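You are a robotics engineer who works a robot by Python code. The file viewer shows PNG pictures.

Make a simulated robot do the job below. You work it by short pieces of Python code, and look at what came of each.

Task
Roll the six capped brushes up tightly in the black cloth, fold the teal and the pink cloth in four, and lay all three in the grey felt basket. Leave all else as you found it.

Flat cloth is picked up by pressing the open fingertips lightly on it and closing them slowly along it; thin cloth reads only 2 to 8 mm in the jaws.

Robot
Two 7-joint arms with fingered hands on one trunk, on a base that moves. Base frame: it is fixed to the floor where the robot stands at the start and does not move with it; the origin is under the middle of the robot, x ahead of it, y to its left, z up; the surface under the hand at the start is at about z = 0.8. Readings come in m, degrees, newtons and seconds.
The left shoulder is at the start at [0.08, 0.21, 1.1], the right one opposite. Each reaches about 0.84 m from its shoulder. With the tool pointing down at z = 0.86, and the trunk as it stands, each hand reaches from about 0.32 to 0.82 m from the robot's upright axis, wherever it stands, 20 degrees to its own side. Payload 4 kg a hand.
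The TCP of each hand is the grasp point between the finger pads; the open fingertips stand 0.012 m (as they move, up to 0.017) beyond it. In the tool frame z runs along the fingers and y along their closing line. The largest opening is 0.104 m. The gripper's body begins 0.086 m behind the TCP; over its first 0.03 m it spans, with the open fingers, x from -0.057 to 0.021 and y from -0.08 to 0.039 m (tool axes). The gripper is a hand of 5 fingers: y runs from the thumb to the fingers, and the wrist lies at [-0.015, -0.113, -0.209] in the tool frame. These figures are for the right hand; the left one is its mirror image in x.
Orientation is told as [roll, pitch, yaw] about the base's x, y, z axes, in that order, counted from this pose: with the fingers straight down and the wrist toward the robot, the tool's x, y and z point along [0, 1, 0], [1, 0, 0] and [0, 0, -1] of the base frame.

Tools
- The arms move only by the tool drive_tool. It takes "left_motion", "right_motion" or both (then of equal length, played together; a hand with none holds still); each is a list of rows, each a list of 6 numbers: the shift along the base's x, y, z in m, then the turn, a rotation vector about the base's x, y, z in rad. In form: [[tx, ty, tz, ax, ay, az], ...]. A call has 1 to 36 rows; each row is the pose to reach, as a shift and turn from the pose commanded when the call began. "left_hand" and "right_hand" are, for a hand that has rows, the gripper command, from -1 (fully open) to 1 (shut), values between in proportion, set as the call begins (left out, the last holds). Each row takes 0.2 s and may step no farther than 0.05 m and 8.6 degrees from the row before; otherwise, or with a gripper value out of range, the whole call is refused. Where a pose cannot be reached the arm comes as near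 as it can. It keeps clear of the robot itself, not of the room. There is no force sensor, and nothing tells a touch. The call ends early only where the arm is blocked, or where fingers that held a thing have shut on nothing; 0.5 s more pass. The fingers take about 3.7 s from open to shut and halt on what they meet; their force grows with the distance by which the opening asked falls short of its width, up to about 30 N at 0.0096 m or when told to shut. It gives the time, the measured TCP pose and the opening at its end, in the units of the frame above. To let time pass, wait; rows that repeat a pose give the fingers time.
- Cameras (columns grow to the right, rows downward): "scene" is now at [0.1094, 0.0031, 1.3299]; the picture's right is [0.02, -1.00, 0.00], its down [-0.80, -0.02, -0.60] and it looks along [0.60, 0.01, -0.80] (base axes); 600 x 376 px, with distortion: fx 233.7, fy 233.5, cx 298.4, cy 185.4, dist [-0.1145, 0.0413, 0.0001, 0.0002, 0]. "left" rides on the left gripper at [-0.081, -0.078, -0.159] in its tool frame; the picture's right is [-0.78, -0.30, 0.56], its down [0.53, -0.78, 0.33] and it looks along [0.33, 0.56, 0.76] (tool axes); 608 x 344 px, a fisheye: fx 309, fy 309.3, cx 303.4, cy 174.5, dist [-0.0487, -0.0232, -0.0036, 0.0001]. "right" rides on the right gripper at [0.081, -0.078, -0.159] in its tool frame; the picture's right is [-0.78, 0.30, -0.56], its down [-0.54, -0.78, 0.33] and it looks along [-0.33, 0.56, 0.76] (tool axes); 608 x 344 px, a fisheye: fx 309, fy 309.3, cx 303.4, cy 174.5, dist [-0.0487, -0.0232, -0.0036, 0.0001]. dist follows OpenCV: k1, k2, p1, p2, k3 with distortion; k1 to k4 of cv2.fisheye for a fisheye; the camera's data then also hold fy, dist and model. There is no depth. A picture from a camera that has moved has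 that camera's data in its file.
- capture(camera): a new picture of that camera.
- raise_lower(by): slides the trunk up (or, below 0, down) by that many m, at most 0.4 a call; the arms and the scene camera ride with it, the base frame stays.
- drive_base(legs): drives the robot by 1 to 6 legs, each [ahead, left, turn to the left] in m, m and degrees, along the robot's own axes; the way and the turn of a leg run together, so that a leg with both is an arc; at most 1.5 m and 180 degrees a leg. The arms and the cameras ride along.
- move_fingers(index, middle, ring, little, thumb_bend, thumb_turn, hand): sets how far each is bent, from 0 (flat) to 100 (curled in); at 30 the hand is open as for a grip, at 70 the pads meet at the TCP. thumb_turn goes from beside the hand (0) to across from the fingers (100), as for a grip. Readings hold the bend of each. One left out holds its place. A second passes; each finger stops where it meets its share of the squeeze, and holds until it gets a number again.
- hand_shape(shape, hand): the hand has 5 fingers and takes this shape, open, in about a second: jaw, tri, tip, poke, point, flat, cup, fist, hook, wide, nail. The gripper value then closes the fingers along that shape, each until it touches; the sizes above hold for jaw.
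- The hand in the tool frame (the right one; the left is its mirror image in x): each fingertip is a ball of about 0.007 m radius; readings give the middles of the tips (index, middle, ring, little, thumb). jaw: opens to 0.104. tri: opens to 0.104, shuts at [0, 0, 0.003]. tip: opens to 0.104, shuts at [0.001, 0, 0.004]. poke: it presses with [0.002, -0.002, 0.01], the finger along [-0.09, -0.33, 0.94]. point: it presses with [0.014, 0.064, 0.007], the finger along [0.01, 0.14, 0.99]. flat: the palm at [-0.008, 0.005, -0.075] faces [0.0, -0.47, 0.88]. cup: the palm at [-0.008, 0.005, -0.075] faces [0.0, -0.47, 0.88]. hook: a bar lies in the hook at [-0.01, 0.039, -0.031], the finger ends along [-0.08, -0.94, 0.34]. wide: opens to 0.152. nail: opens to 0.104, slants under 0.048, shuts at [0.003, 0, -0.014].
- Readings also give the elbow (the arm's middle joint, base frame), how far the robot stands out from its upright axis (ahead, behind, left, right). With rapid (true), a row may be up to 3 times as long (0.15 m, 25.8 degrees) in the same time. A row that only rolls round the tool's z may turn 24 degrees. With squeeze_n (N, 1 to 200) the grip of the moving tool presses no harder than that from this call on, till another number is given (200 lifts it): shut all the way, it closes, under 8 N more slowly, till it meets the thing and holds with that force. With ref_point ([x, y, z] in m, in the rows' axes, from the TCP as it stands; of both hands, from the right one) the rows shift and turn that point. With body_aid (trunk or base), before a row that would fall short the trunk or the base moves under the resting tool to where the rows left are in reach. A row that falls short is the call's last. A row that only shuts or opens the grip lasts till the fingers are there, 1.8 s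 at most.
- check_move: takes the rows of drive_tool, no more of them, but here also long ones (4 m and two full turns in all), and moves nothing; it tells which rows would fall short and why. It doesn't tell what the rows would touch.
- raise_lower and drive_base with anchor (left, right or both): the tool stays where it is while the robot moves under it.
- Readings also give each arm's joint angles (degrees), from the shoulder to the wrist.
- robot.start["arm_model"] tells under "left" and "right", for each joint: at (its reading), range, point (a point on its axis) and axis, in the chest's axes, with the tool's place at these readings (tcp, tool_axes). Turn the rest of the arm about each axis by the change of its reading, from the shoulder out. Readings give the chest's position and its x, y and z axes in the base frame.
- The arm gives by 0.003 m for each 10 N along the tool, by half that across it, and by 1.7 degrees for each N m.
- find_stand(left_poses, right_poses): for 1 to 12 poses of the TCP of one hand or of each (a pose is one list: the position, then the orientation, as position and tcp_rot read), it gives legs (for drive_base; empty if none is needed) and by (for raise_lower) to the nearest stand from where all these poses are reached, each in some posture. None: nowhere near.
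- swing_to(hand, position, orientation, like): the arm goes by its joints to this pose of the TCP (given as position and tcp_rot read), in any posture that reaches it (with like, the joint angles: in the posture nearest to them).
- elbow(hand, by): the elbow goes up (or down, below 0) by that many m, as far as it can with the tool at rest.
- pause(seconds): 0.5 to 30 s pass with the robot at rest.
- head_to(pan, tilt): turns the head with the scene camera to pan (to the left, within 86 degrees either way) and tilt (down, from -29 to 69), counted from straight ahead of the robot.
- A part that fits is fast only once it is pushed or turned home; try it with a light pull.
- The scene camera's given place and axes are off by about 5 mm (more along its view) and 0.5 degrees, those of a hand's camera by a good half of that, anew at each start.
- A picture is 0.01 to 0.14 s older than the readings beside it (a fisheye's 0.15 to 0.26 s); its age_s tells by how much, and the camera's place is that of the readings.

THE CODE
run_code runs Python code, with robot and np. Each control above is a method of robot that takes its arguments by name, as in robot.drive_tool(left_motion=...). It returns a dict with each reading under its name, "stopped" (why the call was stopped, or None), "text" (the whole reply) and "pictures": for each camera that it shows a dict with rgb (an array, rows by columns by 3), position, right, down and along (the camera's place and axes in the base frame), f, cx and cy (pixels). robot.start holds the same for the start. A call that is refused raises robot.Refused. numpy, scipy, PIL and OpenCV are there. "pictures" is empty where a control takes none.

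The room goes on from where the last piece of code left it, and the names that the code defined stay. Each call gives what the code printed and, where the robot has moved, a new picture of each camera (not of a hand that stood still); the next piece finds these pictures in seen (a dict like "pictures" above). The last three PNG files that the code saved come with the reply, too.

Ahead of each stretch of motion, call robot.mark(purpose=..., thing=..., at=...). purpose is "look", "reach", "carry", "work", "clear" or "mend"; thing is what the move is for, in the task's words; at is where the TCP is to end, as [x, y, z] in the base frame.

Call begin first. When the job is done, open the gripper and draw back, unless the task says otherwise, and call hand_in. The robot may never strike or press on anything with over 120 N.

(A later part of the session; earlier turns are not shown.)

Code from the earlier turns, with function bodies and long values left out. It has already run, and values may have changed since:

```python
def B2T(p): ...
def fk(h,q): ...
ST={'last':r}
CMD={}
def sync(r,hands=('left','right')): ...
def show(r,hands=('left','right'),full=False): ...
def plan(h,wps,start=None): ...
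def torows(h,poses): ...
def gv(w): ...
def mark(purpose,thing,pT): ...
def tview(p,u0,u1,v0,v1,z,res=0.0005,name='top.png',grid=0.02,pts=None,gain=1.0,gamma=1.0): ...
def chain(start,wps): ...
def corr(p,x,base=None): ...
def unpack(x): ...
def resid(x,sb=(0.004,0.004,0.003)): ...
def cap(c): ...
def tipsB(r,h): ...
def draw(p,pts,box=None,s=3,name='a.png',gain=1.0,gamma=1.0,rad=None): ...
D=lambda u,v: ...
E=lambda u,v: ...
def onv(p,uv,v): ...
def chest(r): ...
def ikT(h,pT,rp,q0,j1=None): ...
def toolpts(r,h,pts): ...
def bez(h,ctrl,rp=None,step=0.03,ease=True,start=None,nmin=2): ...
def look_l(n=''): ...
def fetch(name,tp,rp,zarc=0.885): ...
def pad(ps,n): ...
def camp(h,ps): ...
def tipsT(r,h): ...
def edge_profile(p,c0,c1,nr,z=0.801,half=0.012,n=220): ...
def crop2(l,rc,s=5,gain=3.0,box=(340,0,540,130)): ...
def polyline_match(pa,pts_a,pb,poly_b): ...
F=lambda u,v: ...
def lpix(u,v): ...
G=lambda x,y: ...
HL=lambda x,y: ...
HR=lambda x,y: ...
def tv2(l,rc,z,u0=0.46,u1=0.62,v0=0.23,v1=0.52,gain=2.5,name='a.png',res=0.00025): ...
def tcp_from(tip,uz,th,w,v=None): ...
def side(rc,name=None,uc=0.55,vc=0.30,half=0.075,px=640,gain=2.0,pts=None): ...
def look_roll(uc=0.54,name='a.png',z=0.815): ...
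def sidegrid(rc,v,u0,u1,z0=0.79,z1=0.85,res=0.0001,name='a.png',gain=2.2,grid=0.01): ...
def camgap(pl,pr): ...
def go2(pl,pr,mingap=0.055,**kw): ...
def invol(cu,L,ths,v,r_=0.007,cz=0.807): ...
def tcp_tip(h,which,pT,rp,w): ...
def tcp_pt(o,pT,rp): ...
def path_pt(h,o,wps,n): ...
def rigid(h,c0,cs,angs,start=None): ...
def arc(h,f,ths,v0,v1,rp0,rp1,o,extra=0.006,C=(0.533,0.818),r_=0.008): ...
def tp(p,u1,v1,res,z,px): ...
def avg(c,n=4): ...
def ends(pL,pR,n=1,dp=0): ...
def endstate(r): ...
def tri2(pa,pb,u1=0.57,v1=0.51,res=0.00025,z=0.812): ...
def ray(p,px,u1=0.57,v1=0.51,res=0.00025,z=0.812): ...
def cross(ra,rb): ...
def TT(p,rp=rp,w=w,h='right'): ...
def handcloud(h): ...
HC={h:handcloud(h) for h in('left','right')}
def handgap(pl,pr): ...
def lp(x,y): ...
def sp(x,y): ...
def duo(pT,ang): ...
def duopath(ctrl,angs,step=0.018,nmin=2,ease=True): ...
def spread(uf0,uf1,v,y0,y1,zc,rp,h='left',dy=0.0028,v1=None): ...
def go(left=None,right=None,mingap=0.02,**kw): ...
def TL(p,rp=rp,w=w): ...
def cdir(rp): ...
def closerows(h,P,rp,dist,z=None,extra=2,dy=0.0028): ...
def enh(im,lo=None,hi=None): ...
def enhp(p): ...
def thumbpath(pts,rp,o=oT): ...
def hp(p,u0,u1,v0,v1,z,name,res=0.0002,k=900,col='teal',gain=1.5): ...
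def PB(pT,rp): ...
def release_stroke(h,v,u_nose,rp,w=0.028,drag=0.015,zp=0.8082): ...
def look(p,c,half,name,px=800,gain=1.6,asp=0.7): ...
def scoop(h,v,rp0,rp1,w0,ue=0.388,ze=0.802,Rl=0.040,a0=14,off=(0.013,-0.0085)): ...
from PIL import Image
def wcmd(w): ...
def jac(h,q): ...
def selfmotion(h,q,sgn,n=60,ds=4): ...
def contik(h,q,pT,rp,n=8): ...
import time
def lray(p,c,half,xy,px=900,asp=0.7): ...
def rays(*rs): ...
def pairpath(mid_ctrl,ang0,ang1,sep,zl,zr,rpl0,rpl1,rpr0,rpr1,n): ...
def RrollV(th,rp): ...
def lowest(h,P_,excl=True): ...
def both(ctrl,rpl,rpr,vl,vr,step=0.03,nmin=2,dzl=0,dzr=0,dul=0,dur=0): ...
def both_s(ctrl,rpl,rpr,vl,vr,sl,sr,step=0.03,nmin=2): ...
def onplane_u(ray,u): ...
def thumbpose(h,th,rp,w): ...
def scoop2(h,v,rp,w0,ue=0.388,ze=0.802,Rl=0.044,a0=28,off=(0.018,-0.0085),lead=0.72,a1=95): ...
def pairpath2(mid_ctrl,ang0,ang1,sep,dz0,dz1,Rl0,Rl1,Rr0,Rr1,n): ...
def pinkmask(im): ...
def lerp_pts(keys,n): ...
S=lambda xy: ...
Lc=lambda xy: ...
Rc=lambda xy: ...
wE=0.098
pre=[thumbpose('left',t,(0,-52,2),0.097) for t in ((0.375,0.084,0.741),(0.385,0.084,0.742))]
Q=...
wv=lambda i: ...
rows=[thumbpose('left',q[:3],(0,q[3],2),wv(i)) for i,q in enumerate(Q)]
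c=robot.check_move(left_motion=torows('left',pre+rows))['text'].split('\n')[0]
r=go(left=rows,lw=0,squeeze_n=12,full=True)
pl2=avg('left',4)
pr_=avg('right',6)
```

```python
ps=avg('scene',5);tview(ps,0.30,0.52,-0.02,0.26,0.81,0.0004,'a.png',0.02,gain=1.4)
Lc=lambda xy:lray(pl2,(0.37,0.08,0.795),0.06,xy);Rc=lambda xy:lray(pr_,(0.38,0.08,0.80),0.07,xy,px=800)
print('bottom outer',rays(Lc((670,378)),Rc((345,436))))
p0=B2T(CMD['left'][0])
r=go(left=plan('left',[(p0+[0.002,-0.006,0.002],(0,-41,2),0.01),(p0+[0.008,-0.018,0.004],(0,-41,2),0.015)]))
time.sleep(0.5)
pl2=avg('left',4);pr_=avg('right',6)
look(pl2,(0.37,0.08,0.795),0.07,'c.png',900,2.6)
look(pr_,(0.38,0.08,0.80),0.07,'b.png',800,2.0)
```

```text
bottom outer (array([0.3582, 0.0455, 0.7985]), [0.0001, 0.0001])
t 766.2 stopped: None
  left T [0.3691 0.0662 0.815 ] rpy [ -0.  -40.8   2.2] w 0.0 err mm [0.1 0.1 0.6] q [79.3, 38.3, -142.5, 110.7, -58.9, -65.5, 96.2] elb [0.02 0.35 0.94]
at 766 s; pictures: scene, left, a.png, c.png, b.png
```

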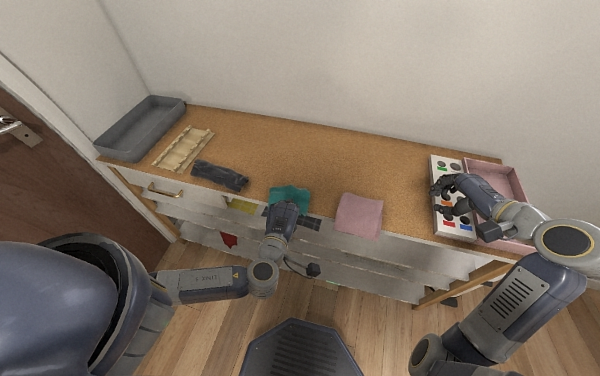

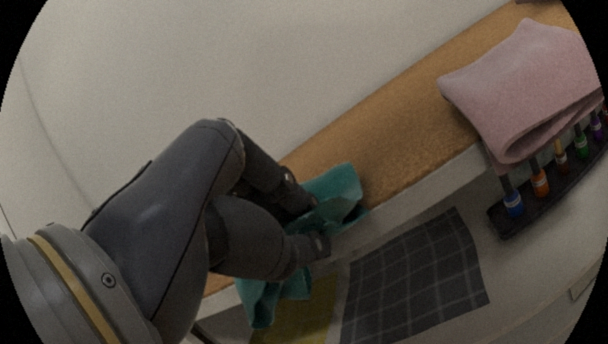

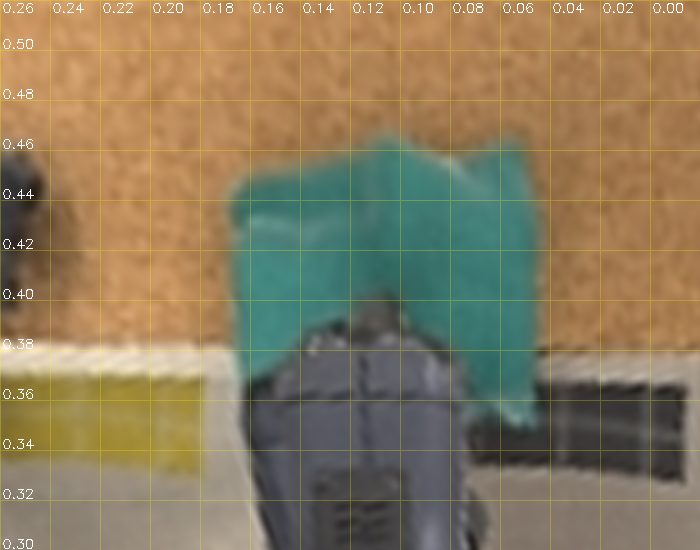

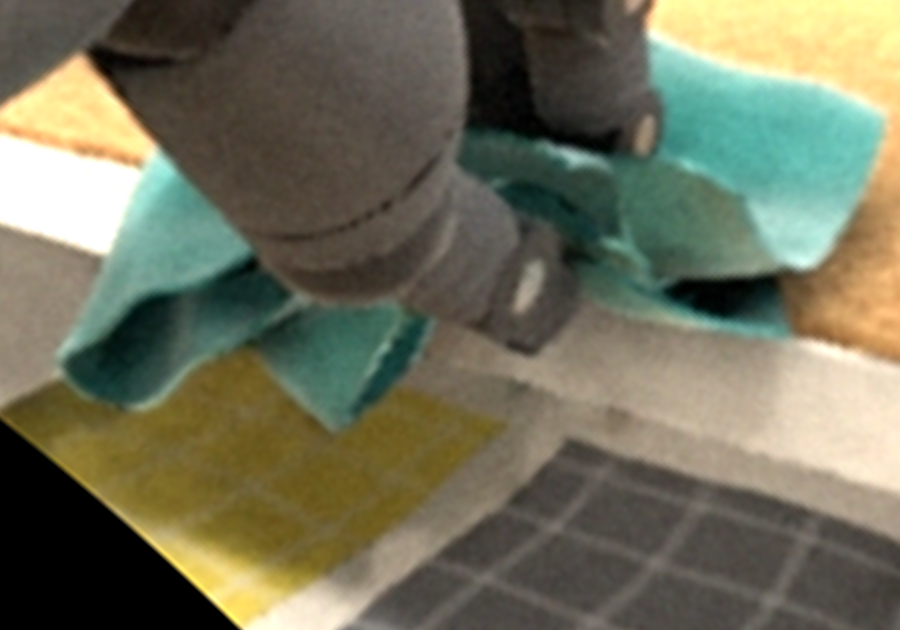

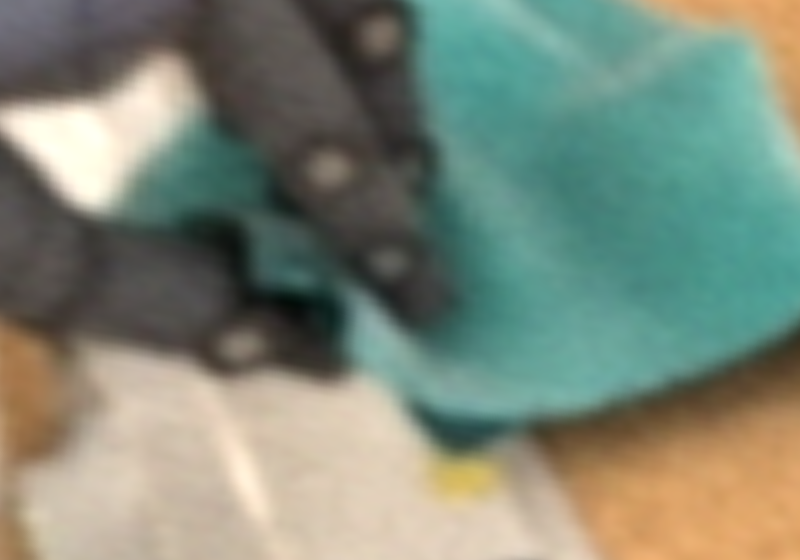

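```python
mark('carry','teal cloth',(0.48,0.11,0.985))
mv=bez('left',[(0.372,0.068,0.87),(0.42,0.09,0.96),(0.49,0.11,0.985)],(0,15,5),0.03)
c=robot.check_move(left_motion=torows('left',mv))['text'].split('\n')[0];print(c,len(mv));assert c.startswith('every')
r=go(left=mv,full=True)
time.sleep(1.5)
ps=avg('scene',4);pl2=avg('left',4);pr_=avg('right',4)
cS=(0.48,0.12,0.92)
look(ps,cS,0.11,'a.png',900,1.6)
look(pl2,cS,0.10,'c.png',900,2.2)
look(pr_,cS,0.11,'b.png',900,2.0)
```

```text
every row is in reach 10
t 769.4 stopped: None
  left T [0.4904 0.1103 0.9846] rpy [-0.2 14.6  5.1] w 0.0 err mm [ 0.4  0.3 -0.4] q [27.0, 71.6, -52.8, 80.5, 46.1, -103.5, 37.9] elb [0.24 0.29 1.06]
    tips [[-0.0058, 0.0053, 0.0048], [0.0119, 0.0045, 0.0044], [0.0278, 0.0002, 0.0016], [0.0424, 0.0018, -0.0116], [0.0, -0.0104, 0.0044]] [68.0, 70.0, 72.0, 72.0, 70.0, 100.0]
at 771 s; pictures: scene, left, a.png, c.png, b.png
```

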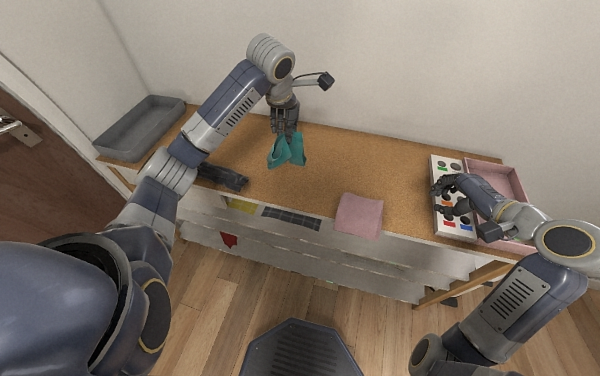

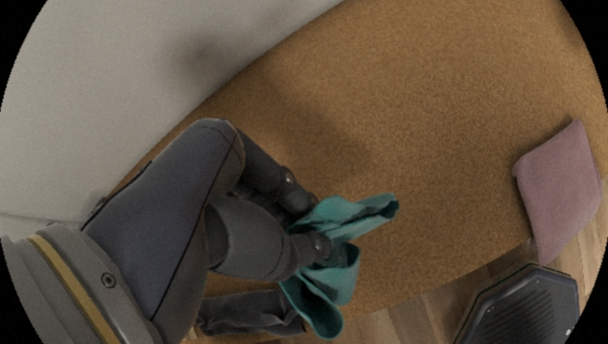

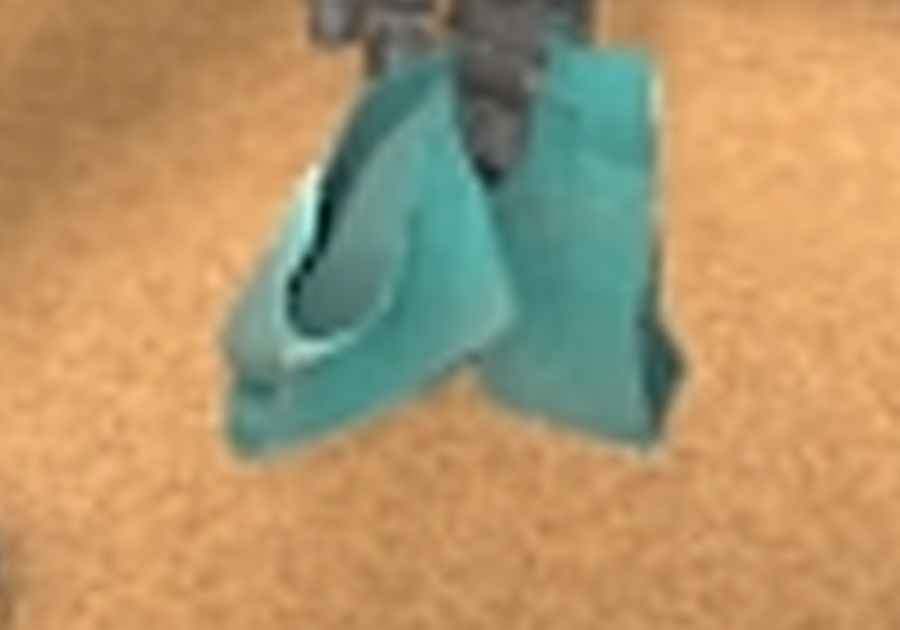

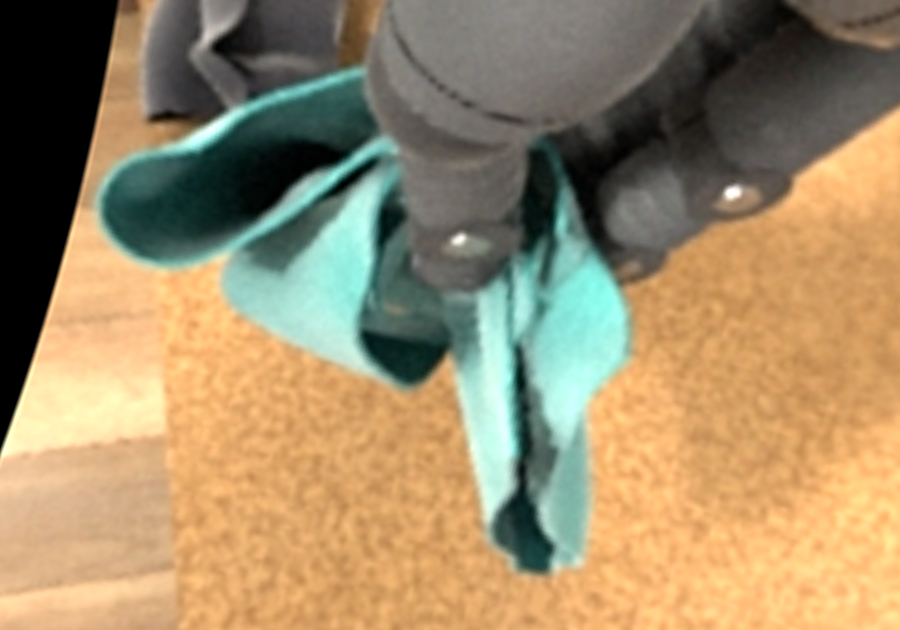

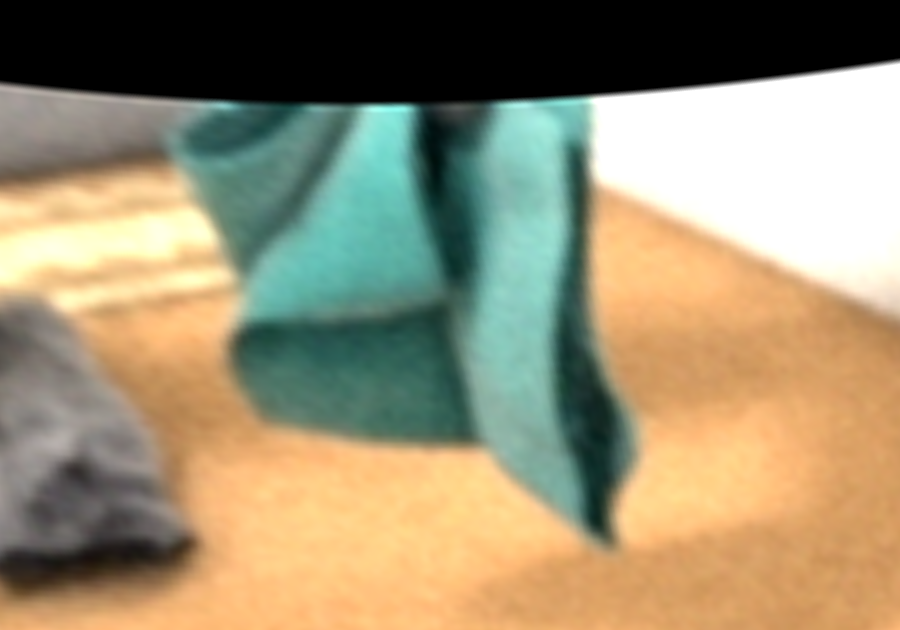

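```python
mark('carry','teal cloth',(0.47,0.75,0.96))
r=robot.drive_base(legs=[[0.108,0.36,0]]);sync(r);show(r)
print(r['robot x, y, heading'],B2T(np.array(r['robot x, y, heading'][:2]+[0])),r['stands out'])
r=robot.head_to(pan=42,tilt=48);sync(r);ST['last']=r
ps=avg('scene',6)
Image.fromarray(np.clip(ps['rgb']*1.2,0,255).astype(np.uint8)).resize((1200,752),Image.LANCZOS).save('s.png')
tview(ps,0.38,0.82,0.44,0.96,0.857,0.0006,'a.png',0.02,gain=1.6)
tview(ps,0.38,0.82,0.44,0.96,0.805,0.0006,'b.png',0.02,gain=1.6)
```

```text
t 773.7 stopped: None
  left T [0.5959 0.4766 0.9844] rpy [-0. 15.  5.] w 0.0 err mm [0. 0. 0.] q [26.8, 71.8, -52.8, 80.0, 46.2, -103.9, 37.8] elb [0.35 0.66 1.06]
  right T [0.5048 0.0964 0.9599] rpy [ 12.  -22.   17.7] w 0.0201 err mm [0. 0. 0.] q [23.1, 18.3, 2.4, 119.3, 44.0, -91.6, -20.5] elb [0.18 0.07 0.87]
[0.0667, 0.2972, -6.5] [0.0295 0.3032 0.    ] [0.63, 0.27, 0.43, 0.38]
at 775 s; pictures: scene, right, left, s.png, a.png, b.png
```

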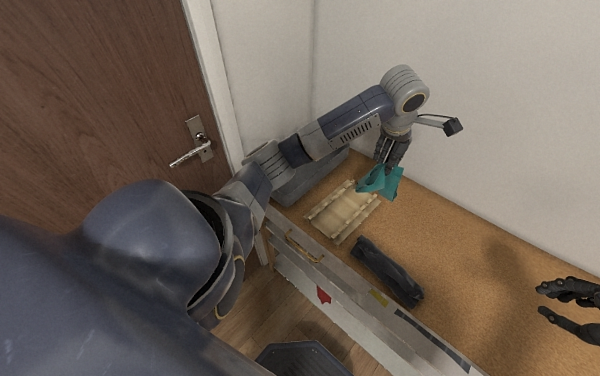

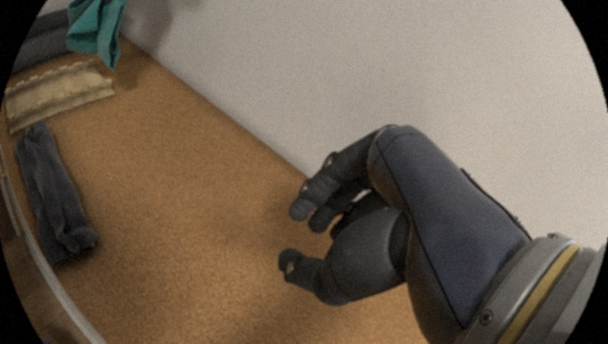

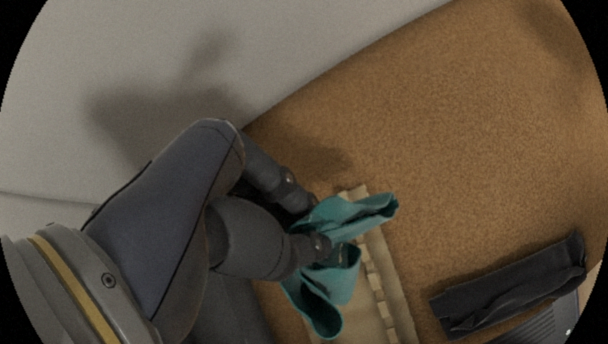

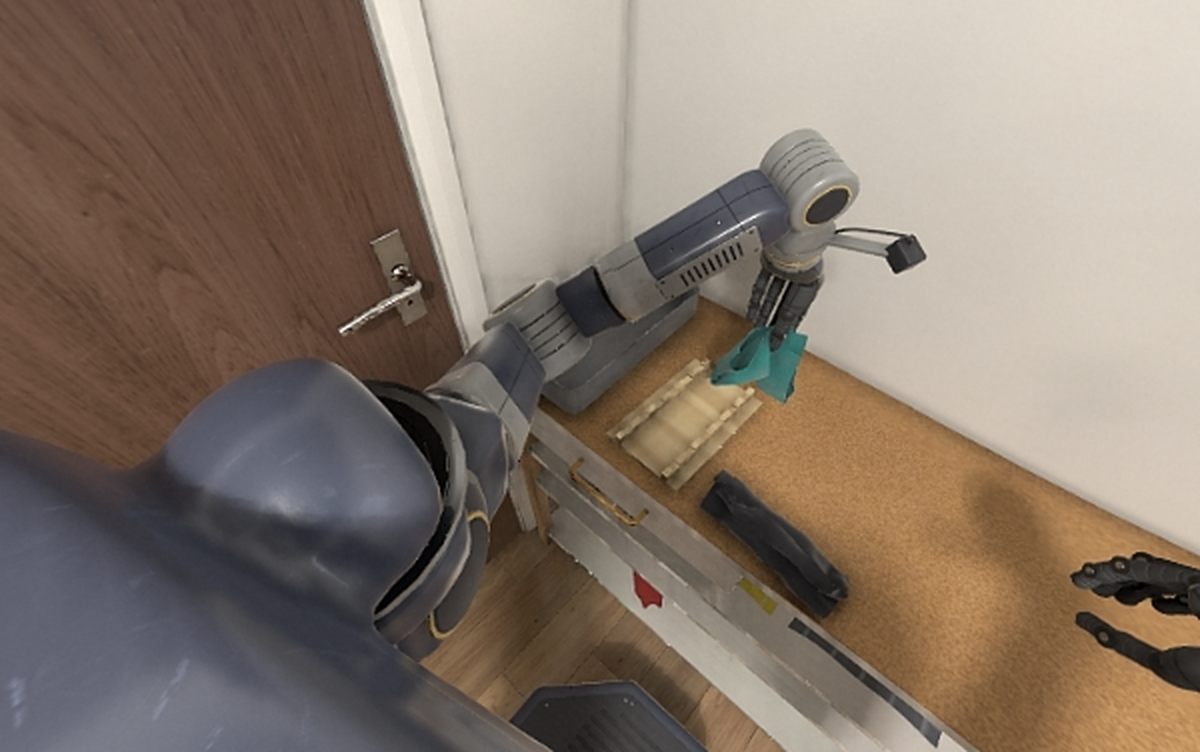

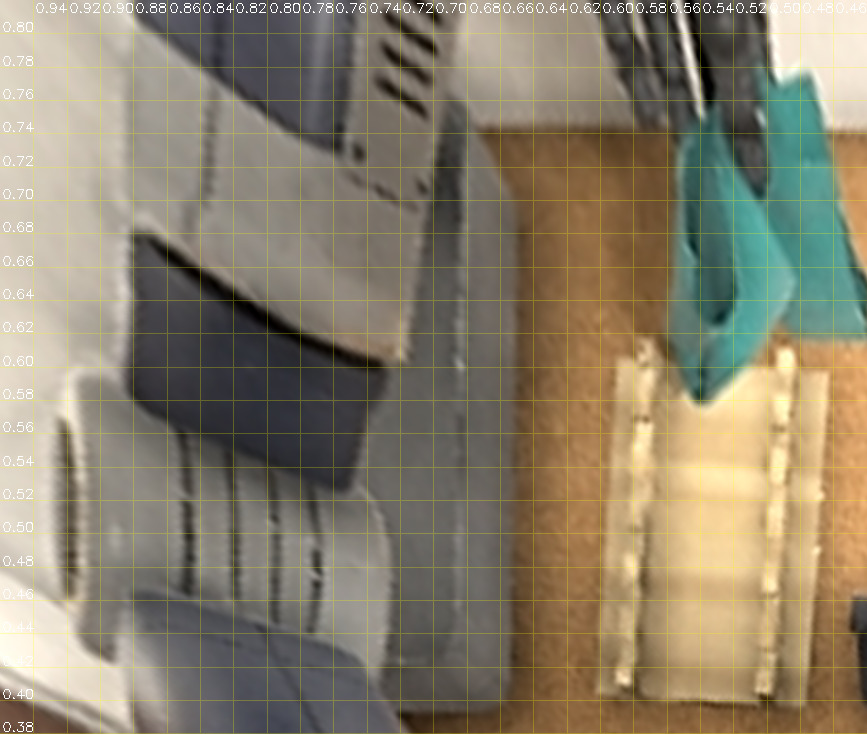

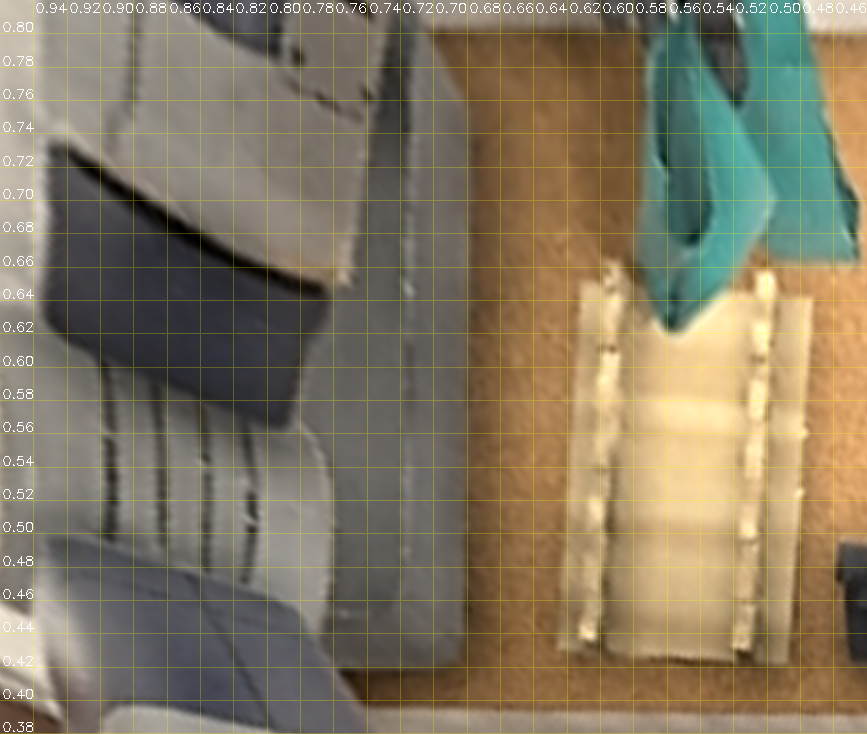

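```python
r=ST['last'];cp=np.array(r['chest position']);cR=np.array(r['chest axes']).T
q=np.array(r['left_joint angles'],float)
for pT,rp in (((0.50,0.745,0.975),(0,12,-35)),((0.475,0.75,0.925),(0,15,-40)),((0.56,0.745,0.825),(0,30,-40))):
    q1=contik('left',q,pT,rp,25);pts=B2T(fk('left',q1)[2]@cR.T+cp);print(pT,rp,q1.round(0),'elb',pts[3].round(2),'wr',pts[5].round(2))
    for sg in (1,-1):
        for q_,pts in selfmotion('left',q1,sg,12,5)[3::4]: print('     ',q_.round(0),pts[3].round(2))
print(B2T(fk('left',q)[2]@cR.T+cp).round(3))
```

```text
(0.5, 0.745, 0.975) (0, 12, -35) [  65.   67.  -46.   76.   69. -103.  -38.] elb [0.21 0.77 1.03] wr [0.45 0.8  1.2 ]
      [ 70.  74. -58.  76.  80. -96. -36.] [0.19 0.79 1.07]
      [ 74.  81. -69.  76.  91. -87. -35.] [0.17 0.8  1.11]
      [ 77.  90. -81.  76. 102. -79. -36.] [0.16 0.81 1.16]
      [  59.   62.  -33.   76.   58. -110.  -42.] [0.23 0.74 1.01]
      [  51.   59.  -20.   76.   47. -116.  -46.] [0.26 0.71 0.99]
      [  44.   58.   -8.   76.   36. -120.  -52.] [0.28 0.69 0.98]
(0.475, 0.75, 0.925) (0, 15, -40) [  69.   62.  -51.   79.   68. -102.  -45.] elb [0.18 0.76 1.01] wr [0.44 0.8  1.16]
      [ 74.  69. -63.  79.  78. -94. -43.] [0.16 0.79 1.05]
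      [ 78.  77. -75.  79.  89. -85. -42.] [0.15 0.8  1.09]
      [ 79.  86. -86.  79. 100. -77. -42.] [0.14 0.81 1.14]
      [  63.   56.  -38.   79.   57. -109.  -49.] [0.2  0.74 0.98]
      [  56.   53.  -25.   79.   47. -115.  -53.] [0.23 0.71 0.97]
      [  48.   51.  -12.   79.   36. -119.  -59.] [0.25 0.68 0.96]
(0.56, 0.745, 0.825) (0, 30, -40) [ 48.  66. -61.  47.  58. -89. -48.] elb [0.28 0.73 1.03] wr [0.57 0.75 1.06]
      [ 50.  72. -74.  47.  71. -84. -45.] [0.27 0.74 1.06]
      [ 51.  77. -87.  47.  84. -78. -44.] [0.28 0.75 1.09]
      [  50.   83. -100.   47.   97.  -73.  -44.] [0.28 0.76 1.13]
      [ 44.  62. -47.  47.  46. -93. -51.] [0.28 0.71 1.01]
      [ 39.  59. -33.  47.  34. -96. -55.] [0.29 0.68 0.99]
      [ 34.  57. -19.  47.  22. -99. -59.] [0.3  0.66 0.98]
[[0.108 0.515 1.231]
 [0.108 0.515 1.161]
 [0.184 0.554 1.133]
 [0.351 0.657 1.056]
 [0.4   0.595 1.113]
 [0.537 0.485 1.217]
 [0.563 0.487 1.153]]
at 775 s; pictures: none, as the robot has not moved
```

```python
mv=bez('left',[(0.575,0.58,1.0),(0.53,0.70,1.0),(0.515,0.745,0.985)],(0,11,-35),0.035)
c=robot.check_move(left_motion=torows('left',mv))['text'].split('\n')[0];print(c,len(mv));assert c.startswith('every')
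r=go(left=mv,full=True);print(r['stands out'])
time.sleep(1.2)
ps=avg('scene',4);pl2=avg('left',5);pr_=avg('right',5)
tview(pl2,0.38,0.82,0.62,0.96,0.857,0.0005,'a.png',0.02,gain=2.4)
tview(pl2,0.38,0.82,0.62,0.96,0.806,0.0005,'b.png',0.02,gain=2.4)
look(pr_,(0.52,0.75,0.90),0.14,'c.png',900,2.0)
```

```text
every row is in reach 11
t 778.4 stopped: None
  left T [0.5144 0.7451 0.9856] rpy [ -0.3  11.1 -35.1] w 0.0 err mm [-0.6  0.1  0.6] q [62.6, 68.8, -43.4, 73.5, 69.0, -103.7, -38.2] elb [0.22 0.77 1.04]
    tips [[-0.0058, 0.0053, 0.0048], [0.0119, 0.0045, 0.0044], [0.0278, 0.0002, 0.0016], [0.0424, 0.0018, -0.0116], [0.0, -0.0104, 0.0044]] [68.0, 70.0, 72.0, 72.0, 70.0, 100.0]
[0.56, 0.27, 0.54, 0.38]
at 779 s; pictures: scene, left, a.png, b.png, c.png
```

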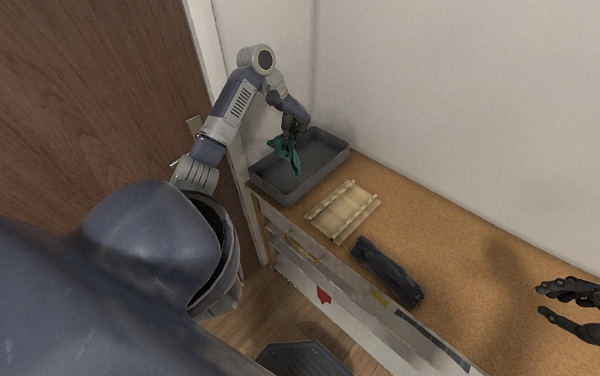

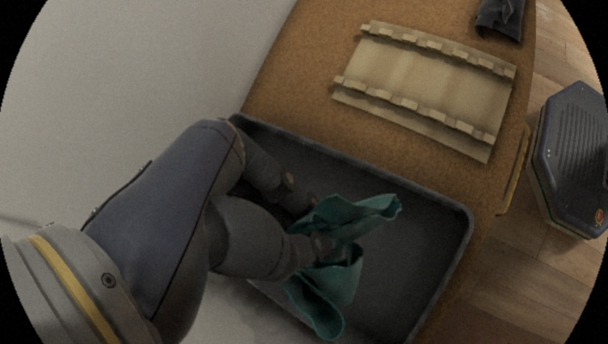

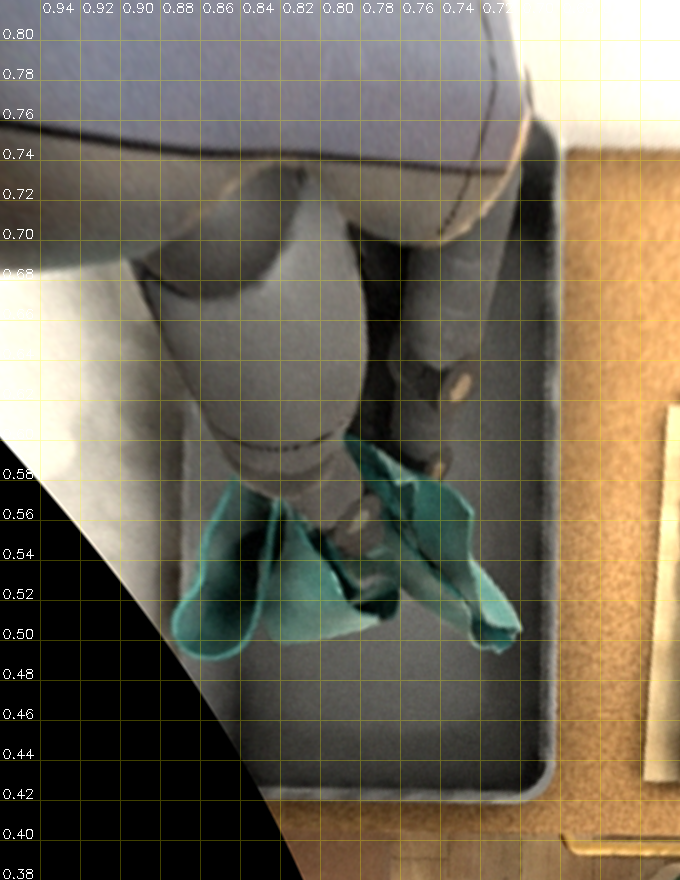

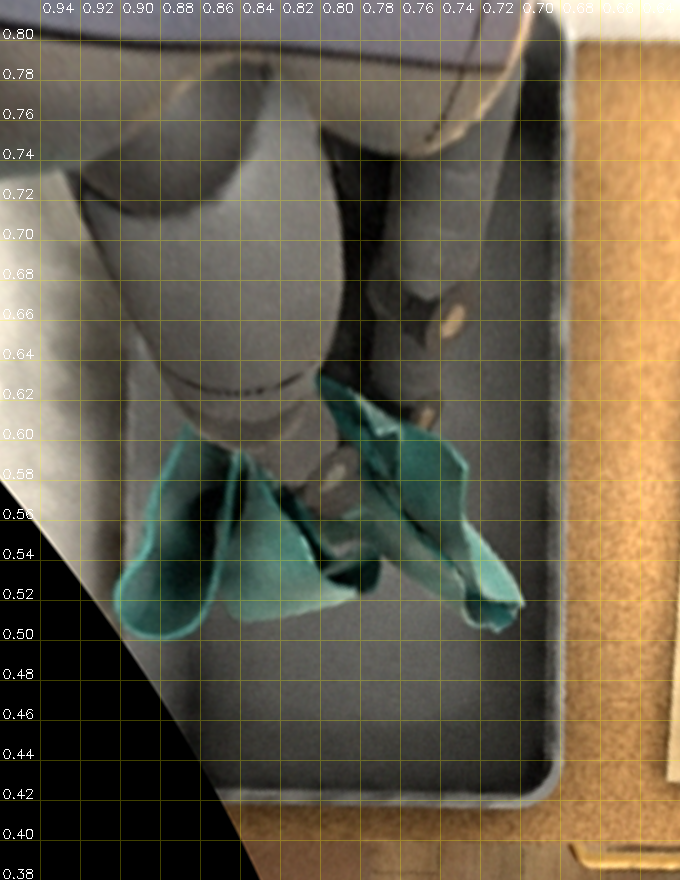

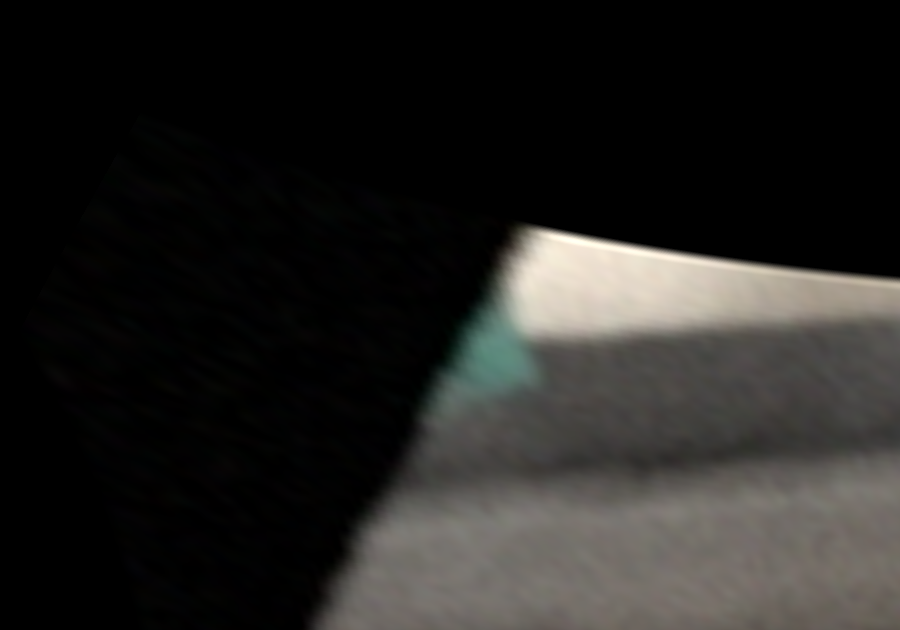

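```python
def basketgap(h,P_):
    out=[]
    for p,R in P_:
        W=B2T(p+HC[h]@R.T);dz=np.maximum(0,W[:,2]-0.859)
        dw=np.minimum.reduce([np.abs(W[:,1]-0.704),np.abs(W[:,1]-0.881),np.abs(W[:,0]-0.423),np.abs(W[:,0]-0.76)])
        inside=(W[:,0]>0.40)&(W[:,0]<0.78)&(W[:,1]>0.68)&(W[:,1]<0.90)
        d=np.hypot(np.maximum(0,dw-0.004),dz);d[~inside]=1
        out.append((round(float(d.min()),3),round(float(W[:,2].min()),3),round(float(W[:,1].max()),3)))
    return out
for rp,end in (((0,28,-18),(0.568,0.762,0.830)),((0,32,-10),(0.568,0.762,0.832))):
    mv=bez('left',[(0.485,0.757,0.96),(0.47,0.762,0.905),(0.52,0.762,0.86),end],rp,0.02)
    print(rp,basketgap('left',mv))
    print(robot.check_move(left_motion=torows('left',mv))['text'].split('\n')[0])
    print([B2T(p).round(3).tolist() for p,R in mv])
```

```text
(0, 28, -18) [(0.115, 0.974, 0.846), (0.106, 0.964, 0.846), (0.093, 0.951, 0.846), (0.078, 0.935, 0.845), (0.06, 0.916, 0.843), (0.043, 0.896, 0.841), (0.03, 0.878, 0.838), (0.022, 0.862, 0.835), (0.015, 0.848, 0.832), (0.01, 0.836, 0.829), (0.006, 0.827, 0.826), (0.007, 0.82, 0.824), (0.008, 0.816, 0.824)]
every row is in reach
[[0.509, 0.747, 0.98], [0.502, 0.75, 0.971], [0.496, 0.753, 0.959], [0.492, 0.756, 0.943], [0.491, 0.758, 0.925], [0.496, 0.76, 0.906], [0.504, 0.761, 0.889], [0.515, 0.761, 0.874], [0.528, 0.762, 0.86], [0.54, 0.762, 0.849], [0.552, 0.762, 0.841], [0.561, 0.762, 0.834], [0.568, 0.762, 0.83]]
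(0, 32, -10) [(0.115, 0.973, 0.846), (0.106, 0.964, 0.845), (0.093, 0.951, 0.844), (0.078, 0.934, 0.843), (0.061, 0.915, 0.84), (0.044, 0.895, 0.838), (0.031, 0.877, 0.835), (0.024, 0.861, 0.831), (0.019, 0.847, 0.828), (0.015, 0.836, 0.826), (0.016, 0.827, 0.824), (0.018, 0.82, 0.822), (0.019, 0.816, 0.821)]
every row is in reach
[[0.509, 0.747, 0.98], [0.503, 0.75, 0.971], [0.496, 0.753, 0.959], [0.492, 0.756, 0.943], [0.491, 0.758, 0.925], [0.496, 0.76, 0.907], [0.504, 0.761, 0.89], [0.515, 0.761, 0.874], [0.528, 0.762, 0.861], [0.54, 0.762, 0.851], [0.552, 0.762, 0.842], [0.561, 0.762, 0.836], [0.568, 0.762, 0.832]]
at 779 s; pictures: scene
```

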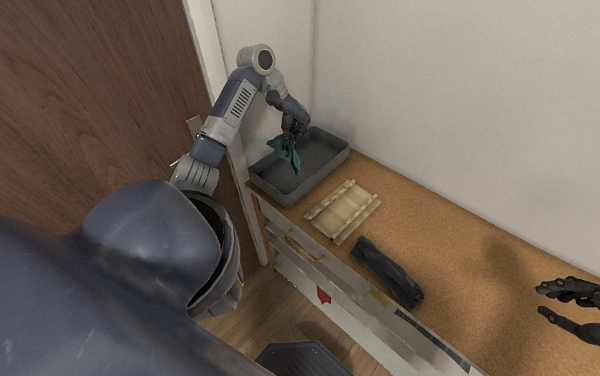

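```python
rpB=(0,30,-15)
mv=bez('left',[(0.485,0.757,0.96),(0.468,0.762,0.905),(0.52,0.763,0.86),(0.570,0.763,0.831)],rpB,0.02)
mark('carry','teal cloth',(0.570,0.763,0.831))
r=go(left=mv[:11],full=True);print(r['stands out'])
time.sleep(0.8)
ps=avg('scene',5);pl2=avg('left',5)
look(pl2,(0.52,0.78,0.82),0.11,'a.png',900,2.4)
look(ps,(0.53,0.79,0.83),0.13,'b.png',900,2.0)
tview(pl2,0.40,0.66,0.66,0.92,0.812,0.0004,'c.png',0.02,gain=2.4)
```

```text
t 781.6 stopped: None
  left T [0.5534 0.7632 0.842 ] rpy [ -0.3  28.  -17.1] w 0.0 err mm [0.1 0.2 0.6] q [50.7, 64.8, -53.5, 51.1, 51.9, -90.8, -28.3] elb [0.26 0.73 1.02]
    tips [[-0.0058, 0.0053, 0.0048], [0.0116, 0.004, 0.0049], [0.0278, 0.0002, 0.0016], [0.0424, 0.0018, -0.0116], [0.0, -0.0104, 0.0044]] [68.0, 70.0, 72.0, 72.0, 70.0, 100.0]
[0.61, 0.27, 0.52, 0.38]
at 782 s; pictures: scene, left, a.png, b.png, c.png
```

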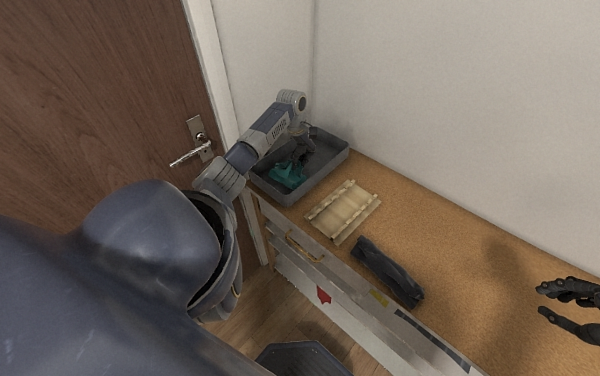

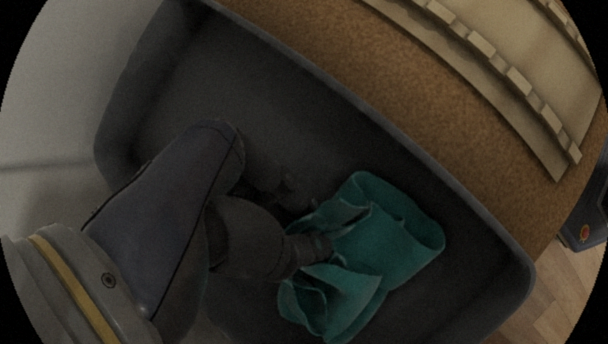

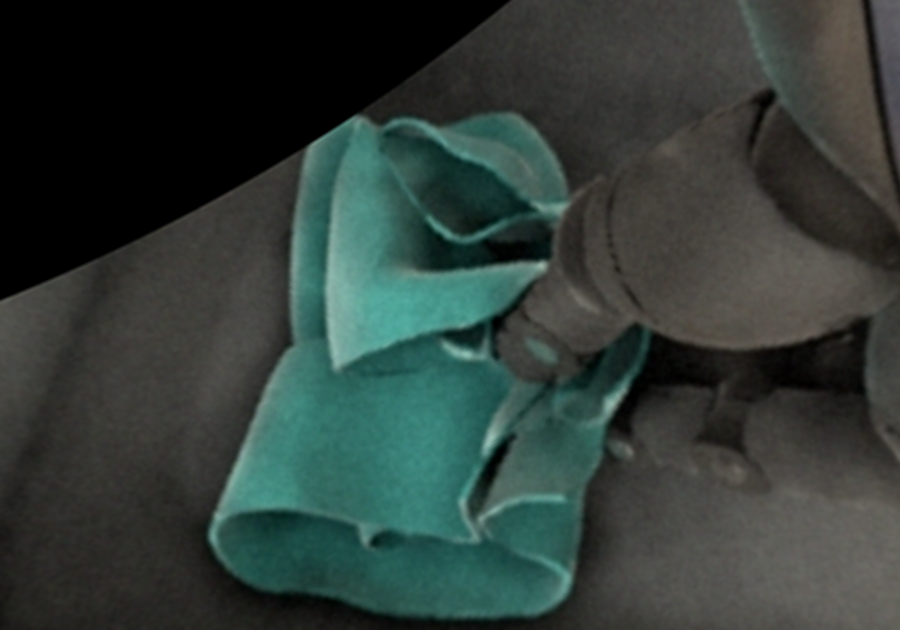

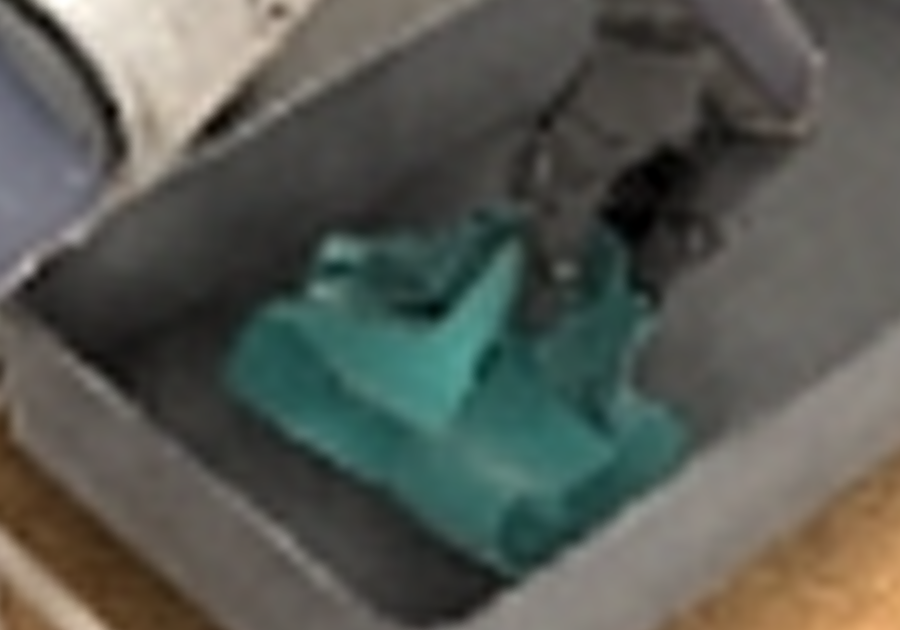

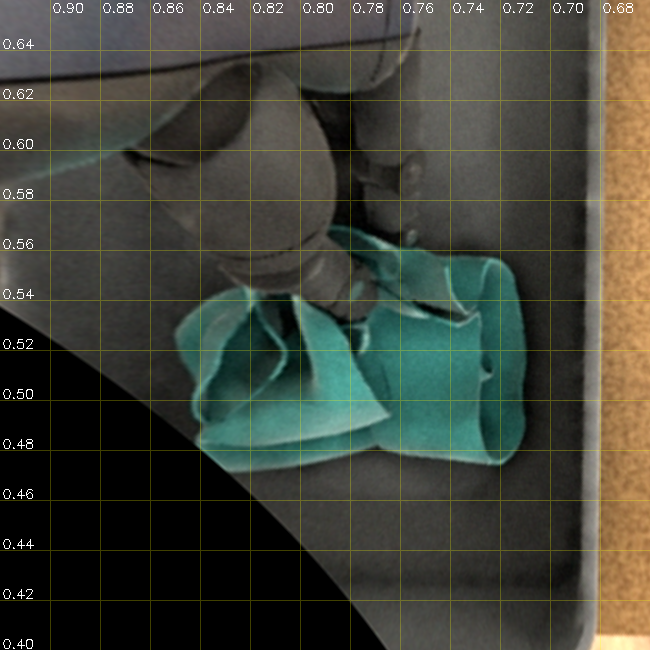

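```python
rpB=(0,34,-5)
mv=bez('left',[(0.575,0.764,0.836),(0.598,0.766,0.832)],rpB,0.012)
print(basketgap('left',mv))
r=go(left=mv,full=True)
time.sleep(0.8)
ps=avg('scene',5);pl2=avg('left',5)
look(pl2,(0.55,0.78,0.82),0.11,'a.png',900,2.4)
look(ps,(0.55,0.79,0.83),0.13,'b.png',900,2.0)
tview(pl2,0.40,0.66,0.66,0.92,0.812,0.0004,'c.png',0.02,gain=2.4)
```

```text
[(0.013, 0.825, 0.825), (0.017, 0.822, 0.825), (0.022, 0.819, 0.825), (0.027, 0.817, 0.826), (0.03, 0.815, 0.826)]
t 783.2 stopped: None
  left T [0.5978 0.7663 0.8321] rpy [-0.2 34.3 -5.3] w 0.0 err mm [-0.2  0.3  0.1] q [34.8, 74.8, -51.8, 20.0, 50.7, -85.0, -24.7] elb [0.33 0.69 1.07]
    tips [[-0.0058, 0.0053, 0.0048], [0.0117, 0.0056, 0.0056], [0.0278, 0.0002, 0.0016], [0.0424, 0.0018, -0.0116], [0.0, -0.0104, 0.0044]] [68.0, 70.0, 72.0, 72.0, 70.0, 100.0]
at 783 s; pictures: scene, left, a.png, b.png, c.png
```

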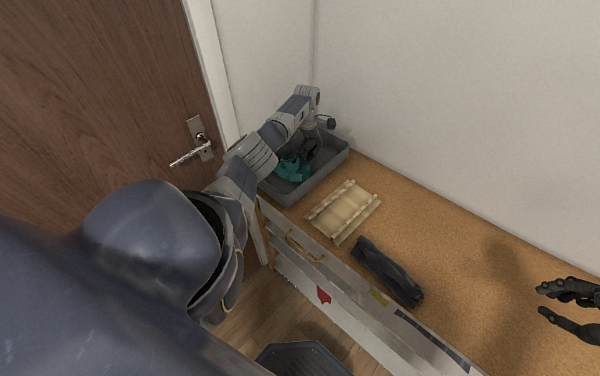

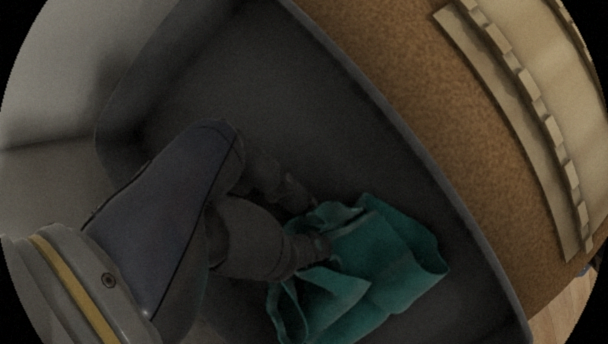

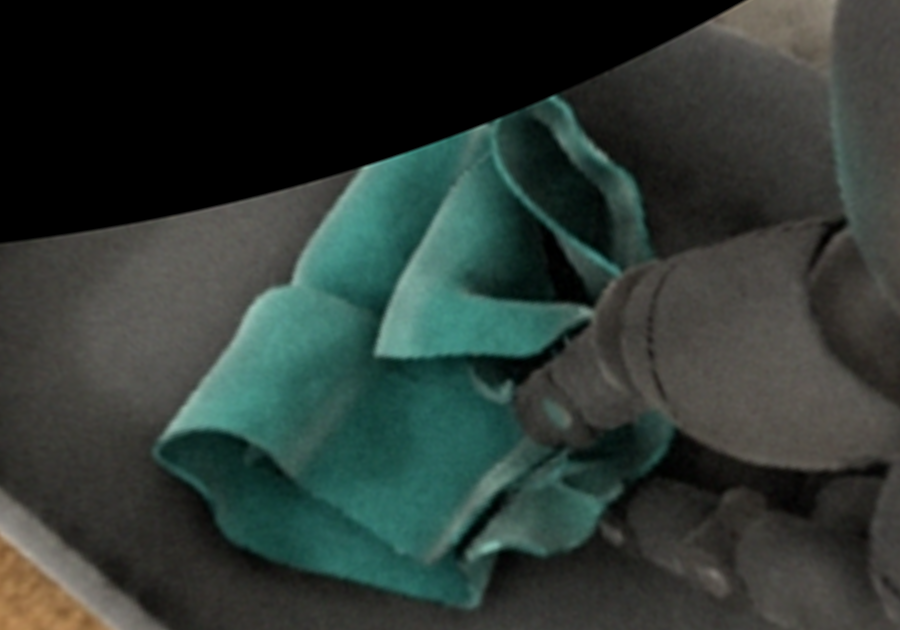

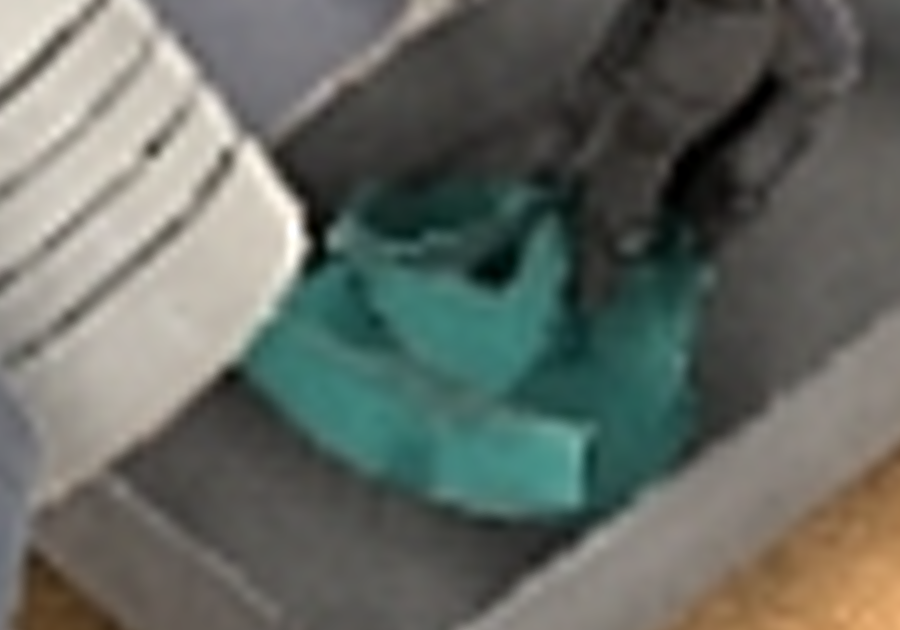

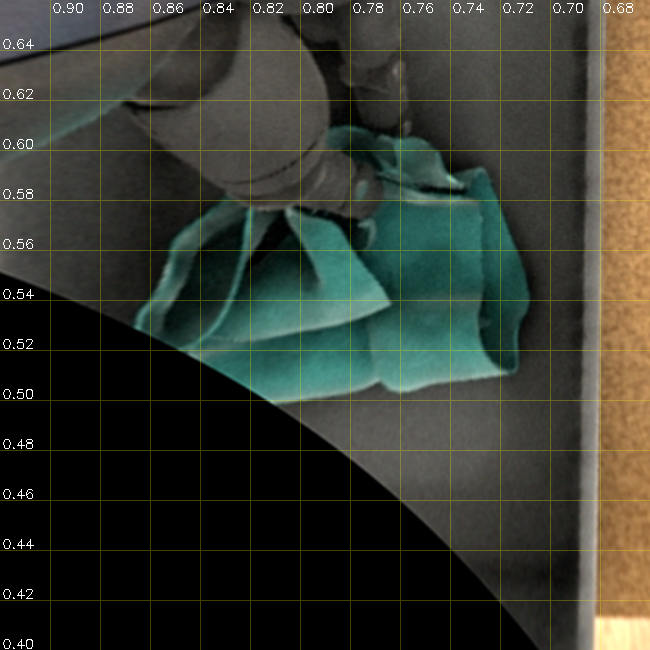

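```python
mark('mend','teal cloth',(0.55,0.765,0.93))
mv=plan('left',[((0.590,0.766,0.846),(0,28,-5),0.015)])
r=go(left=mv,quiet=True)
r=robot.move_fingers(hand='left',middle=62,ring=50,little=48);show(r,('left',),True)
time.sleep(0.8)
ps=avg('scene',5);pl2=avg('left',5)
look(pl2,(0.55,0.78,0.83),0.11,'a.png',900,2.4)
look(ps,(0.55,0.79,0.83),0.13,'b.png',900,2.0)
```

```text
t 785.2 stopped: None
  left T [0.5902 0.7663 0.846 ] rpy [ 0.2 28.  -5.2] w 0.0 err mm [0.2 0.3 0. ] q [44.1, 70.1, -53.4, 38.7, 52.1, -86.2, -19.4] elb [0.29 0.72 1.05]
    tips [[-0.0069, 0.0062, 0.005], [0.0103, 0.018, 0.0052], [0.0263, 0.0114, -0.0002], [0.0446, 0.019, -0.0093], [0.0032, -0.0052, 0.0033]] [67.0, 61.0, 67.0, 60.0, 70.0, 100.0]
at 786 s; pictures: scene, left, a.png, b.png
```

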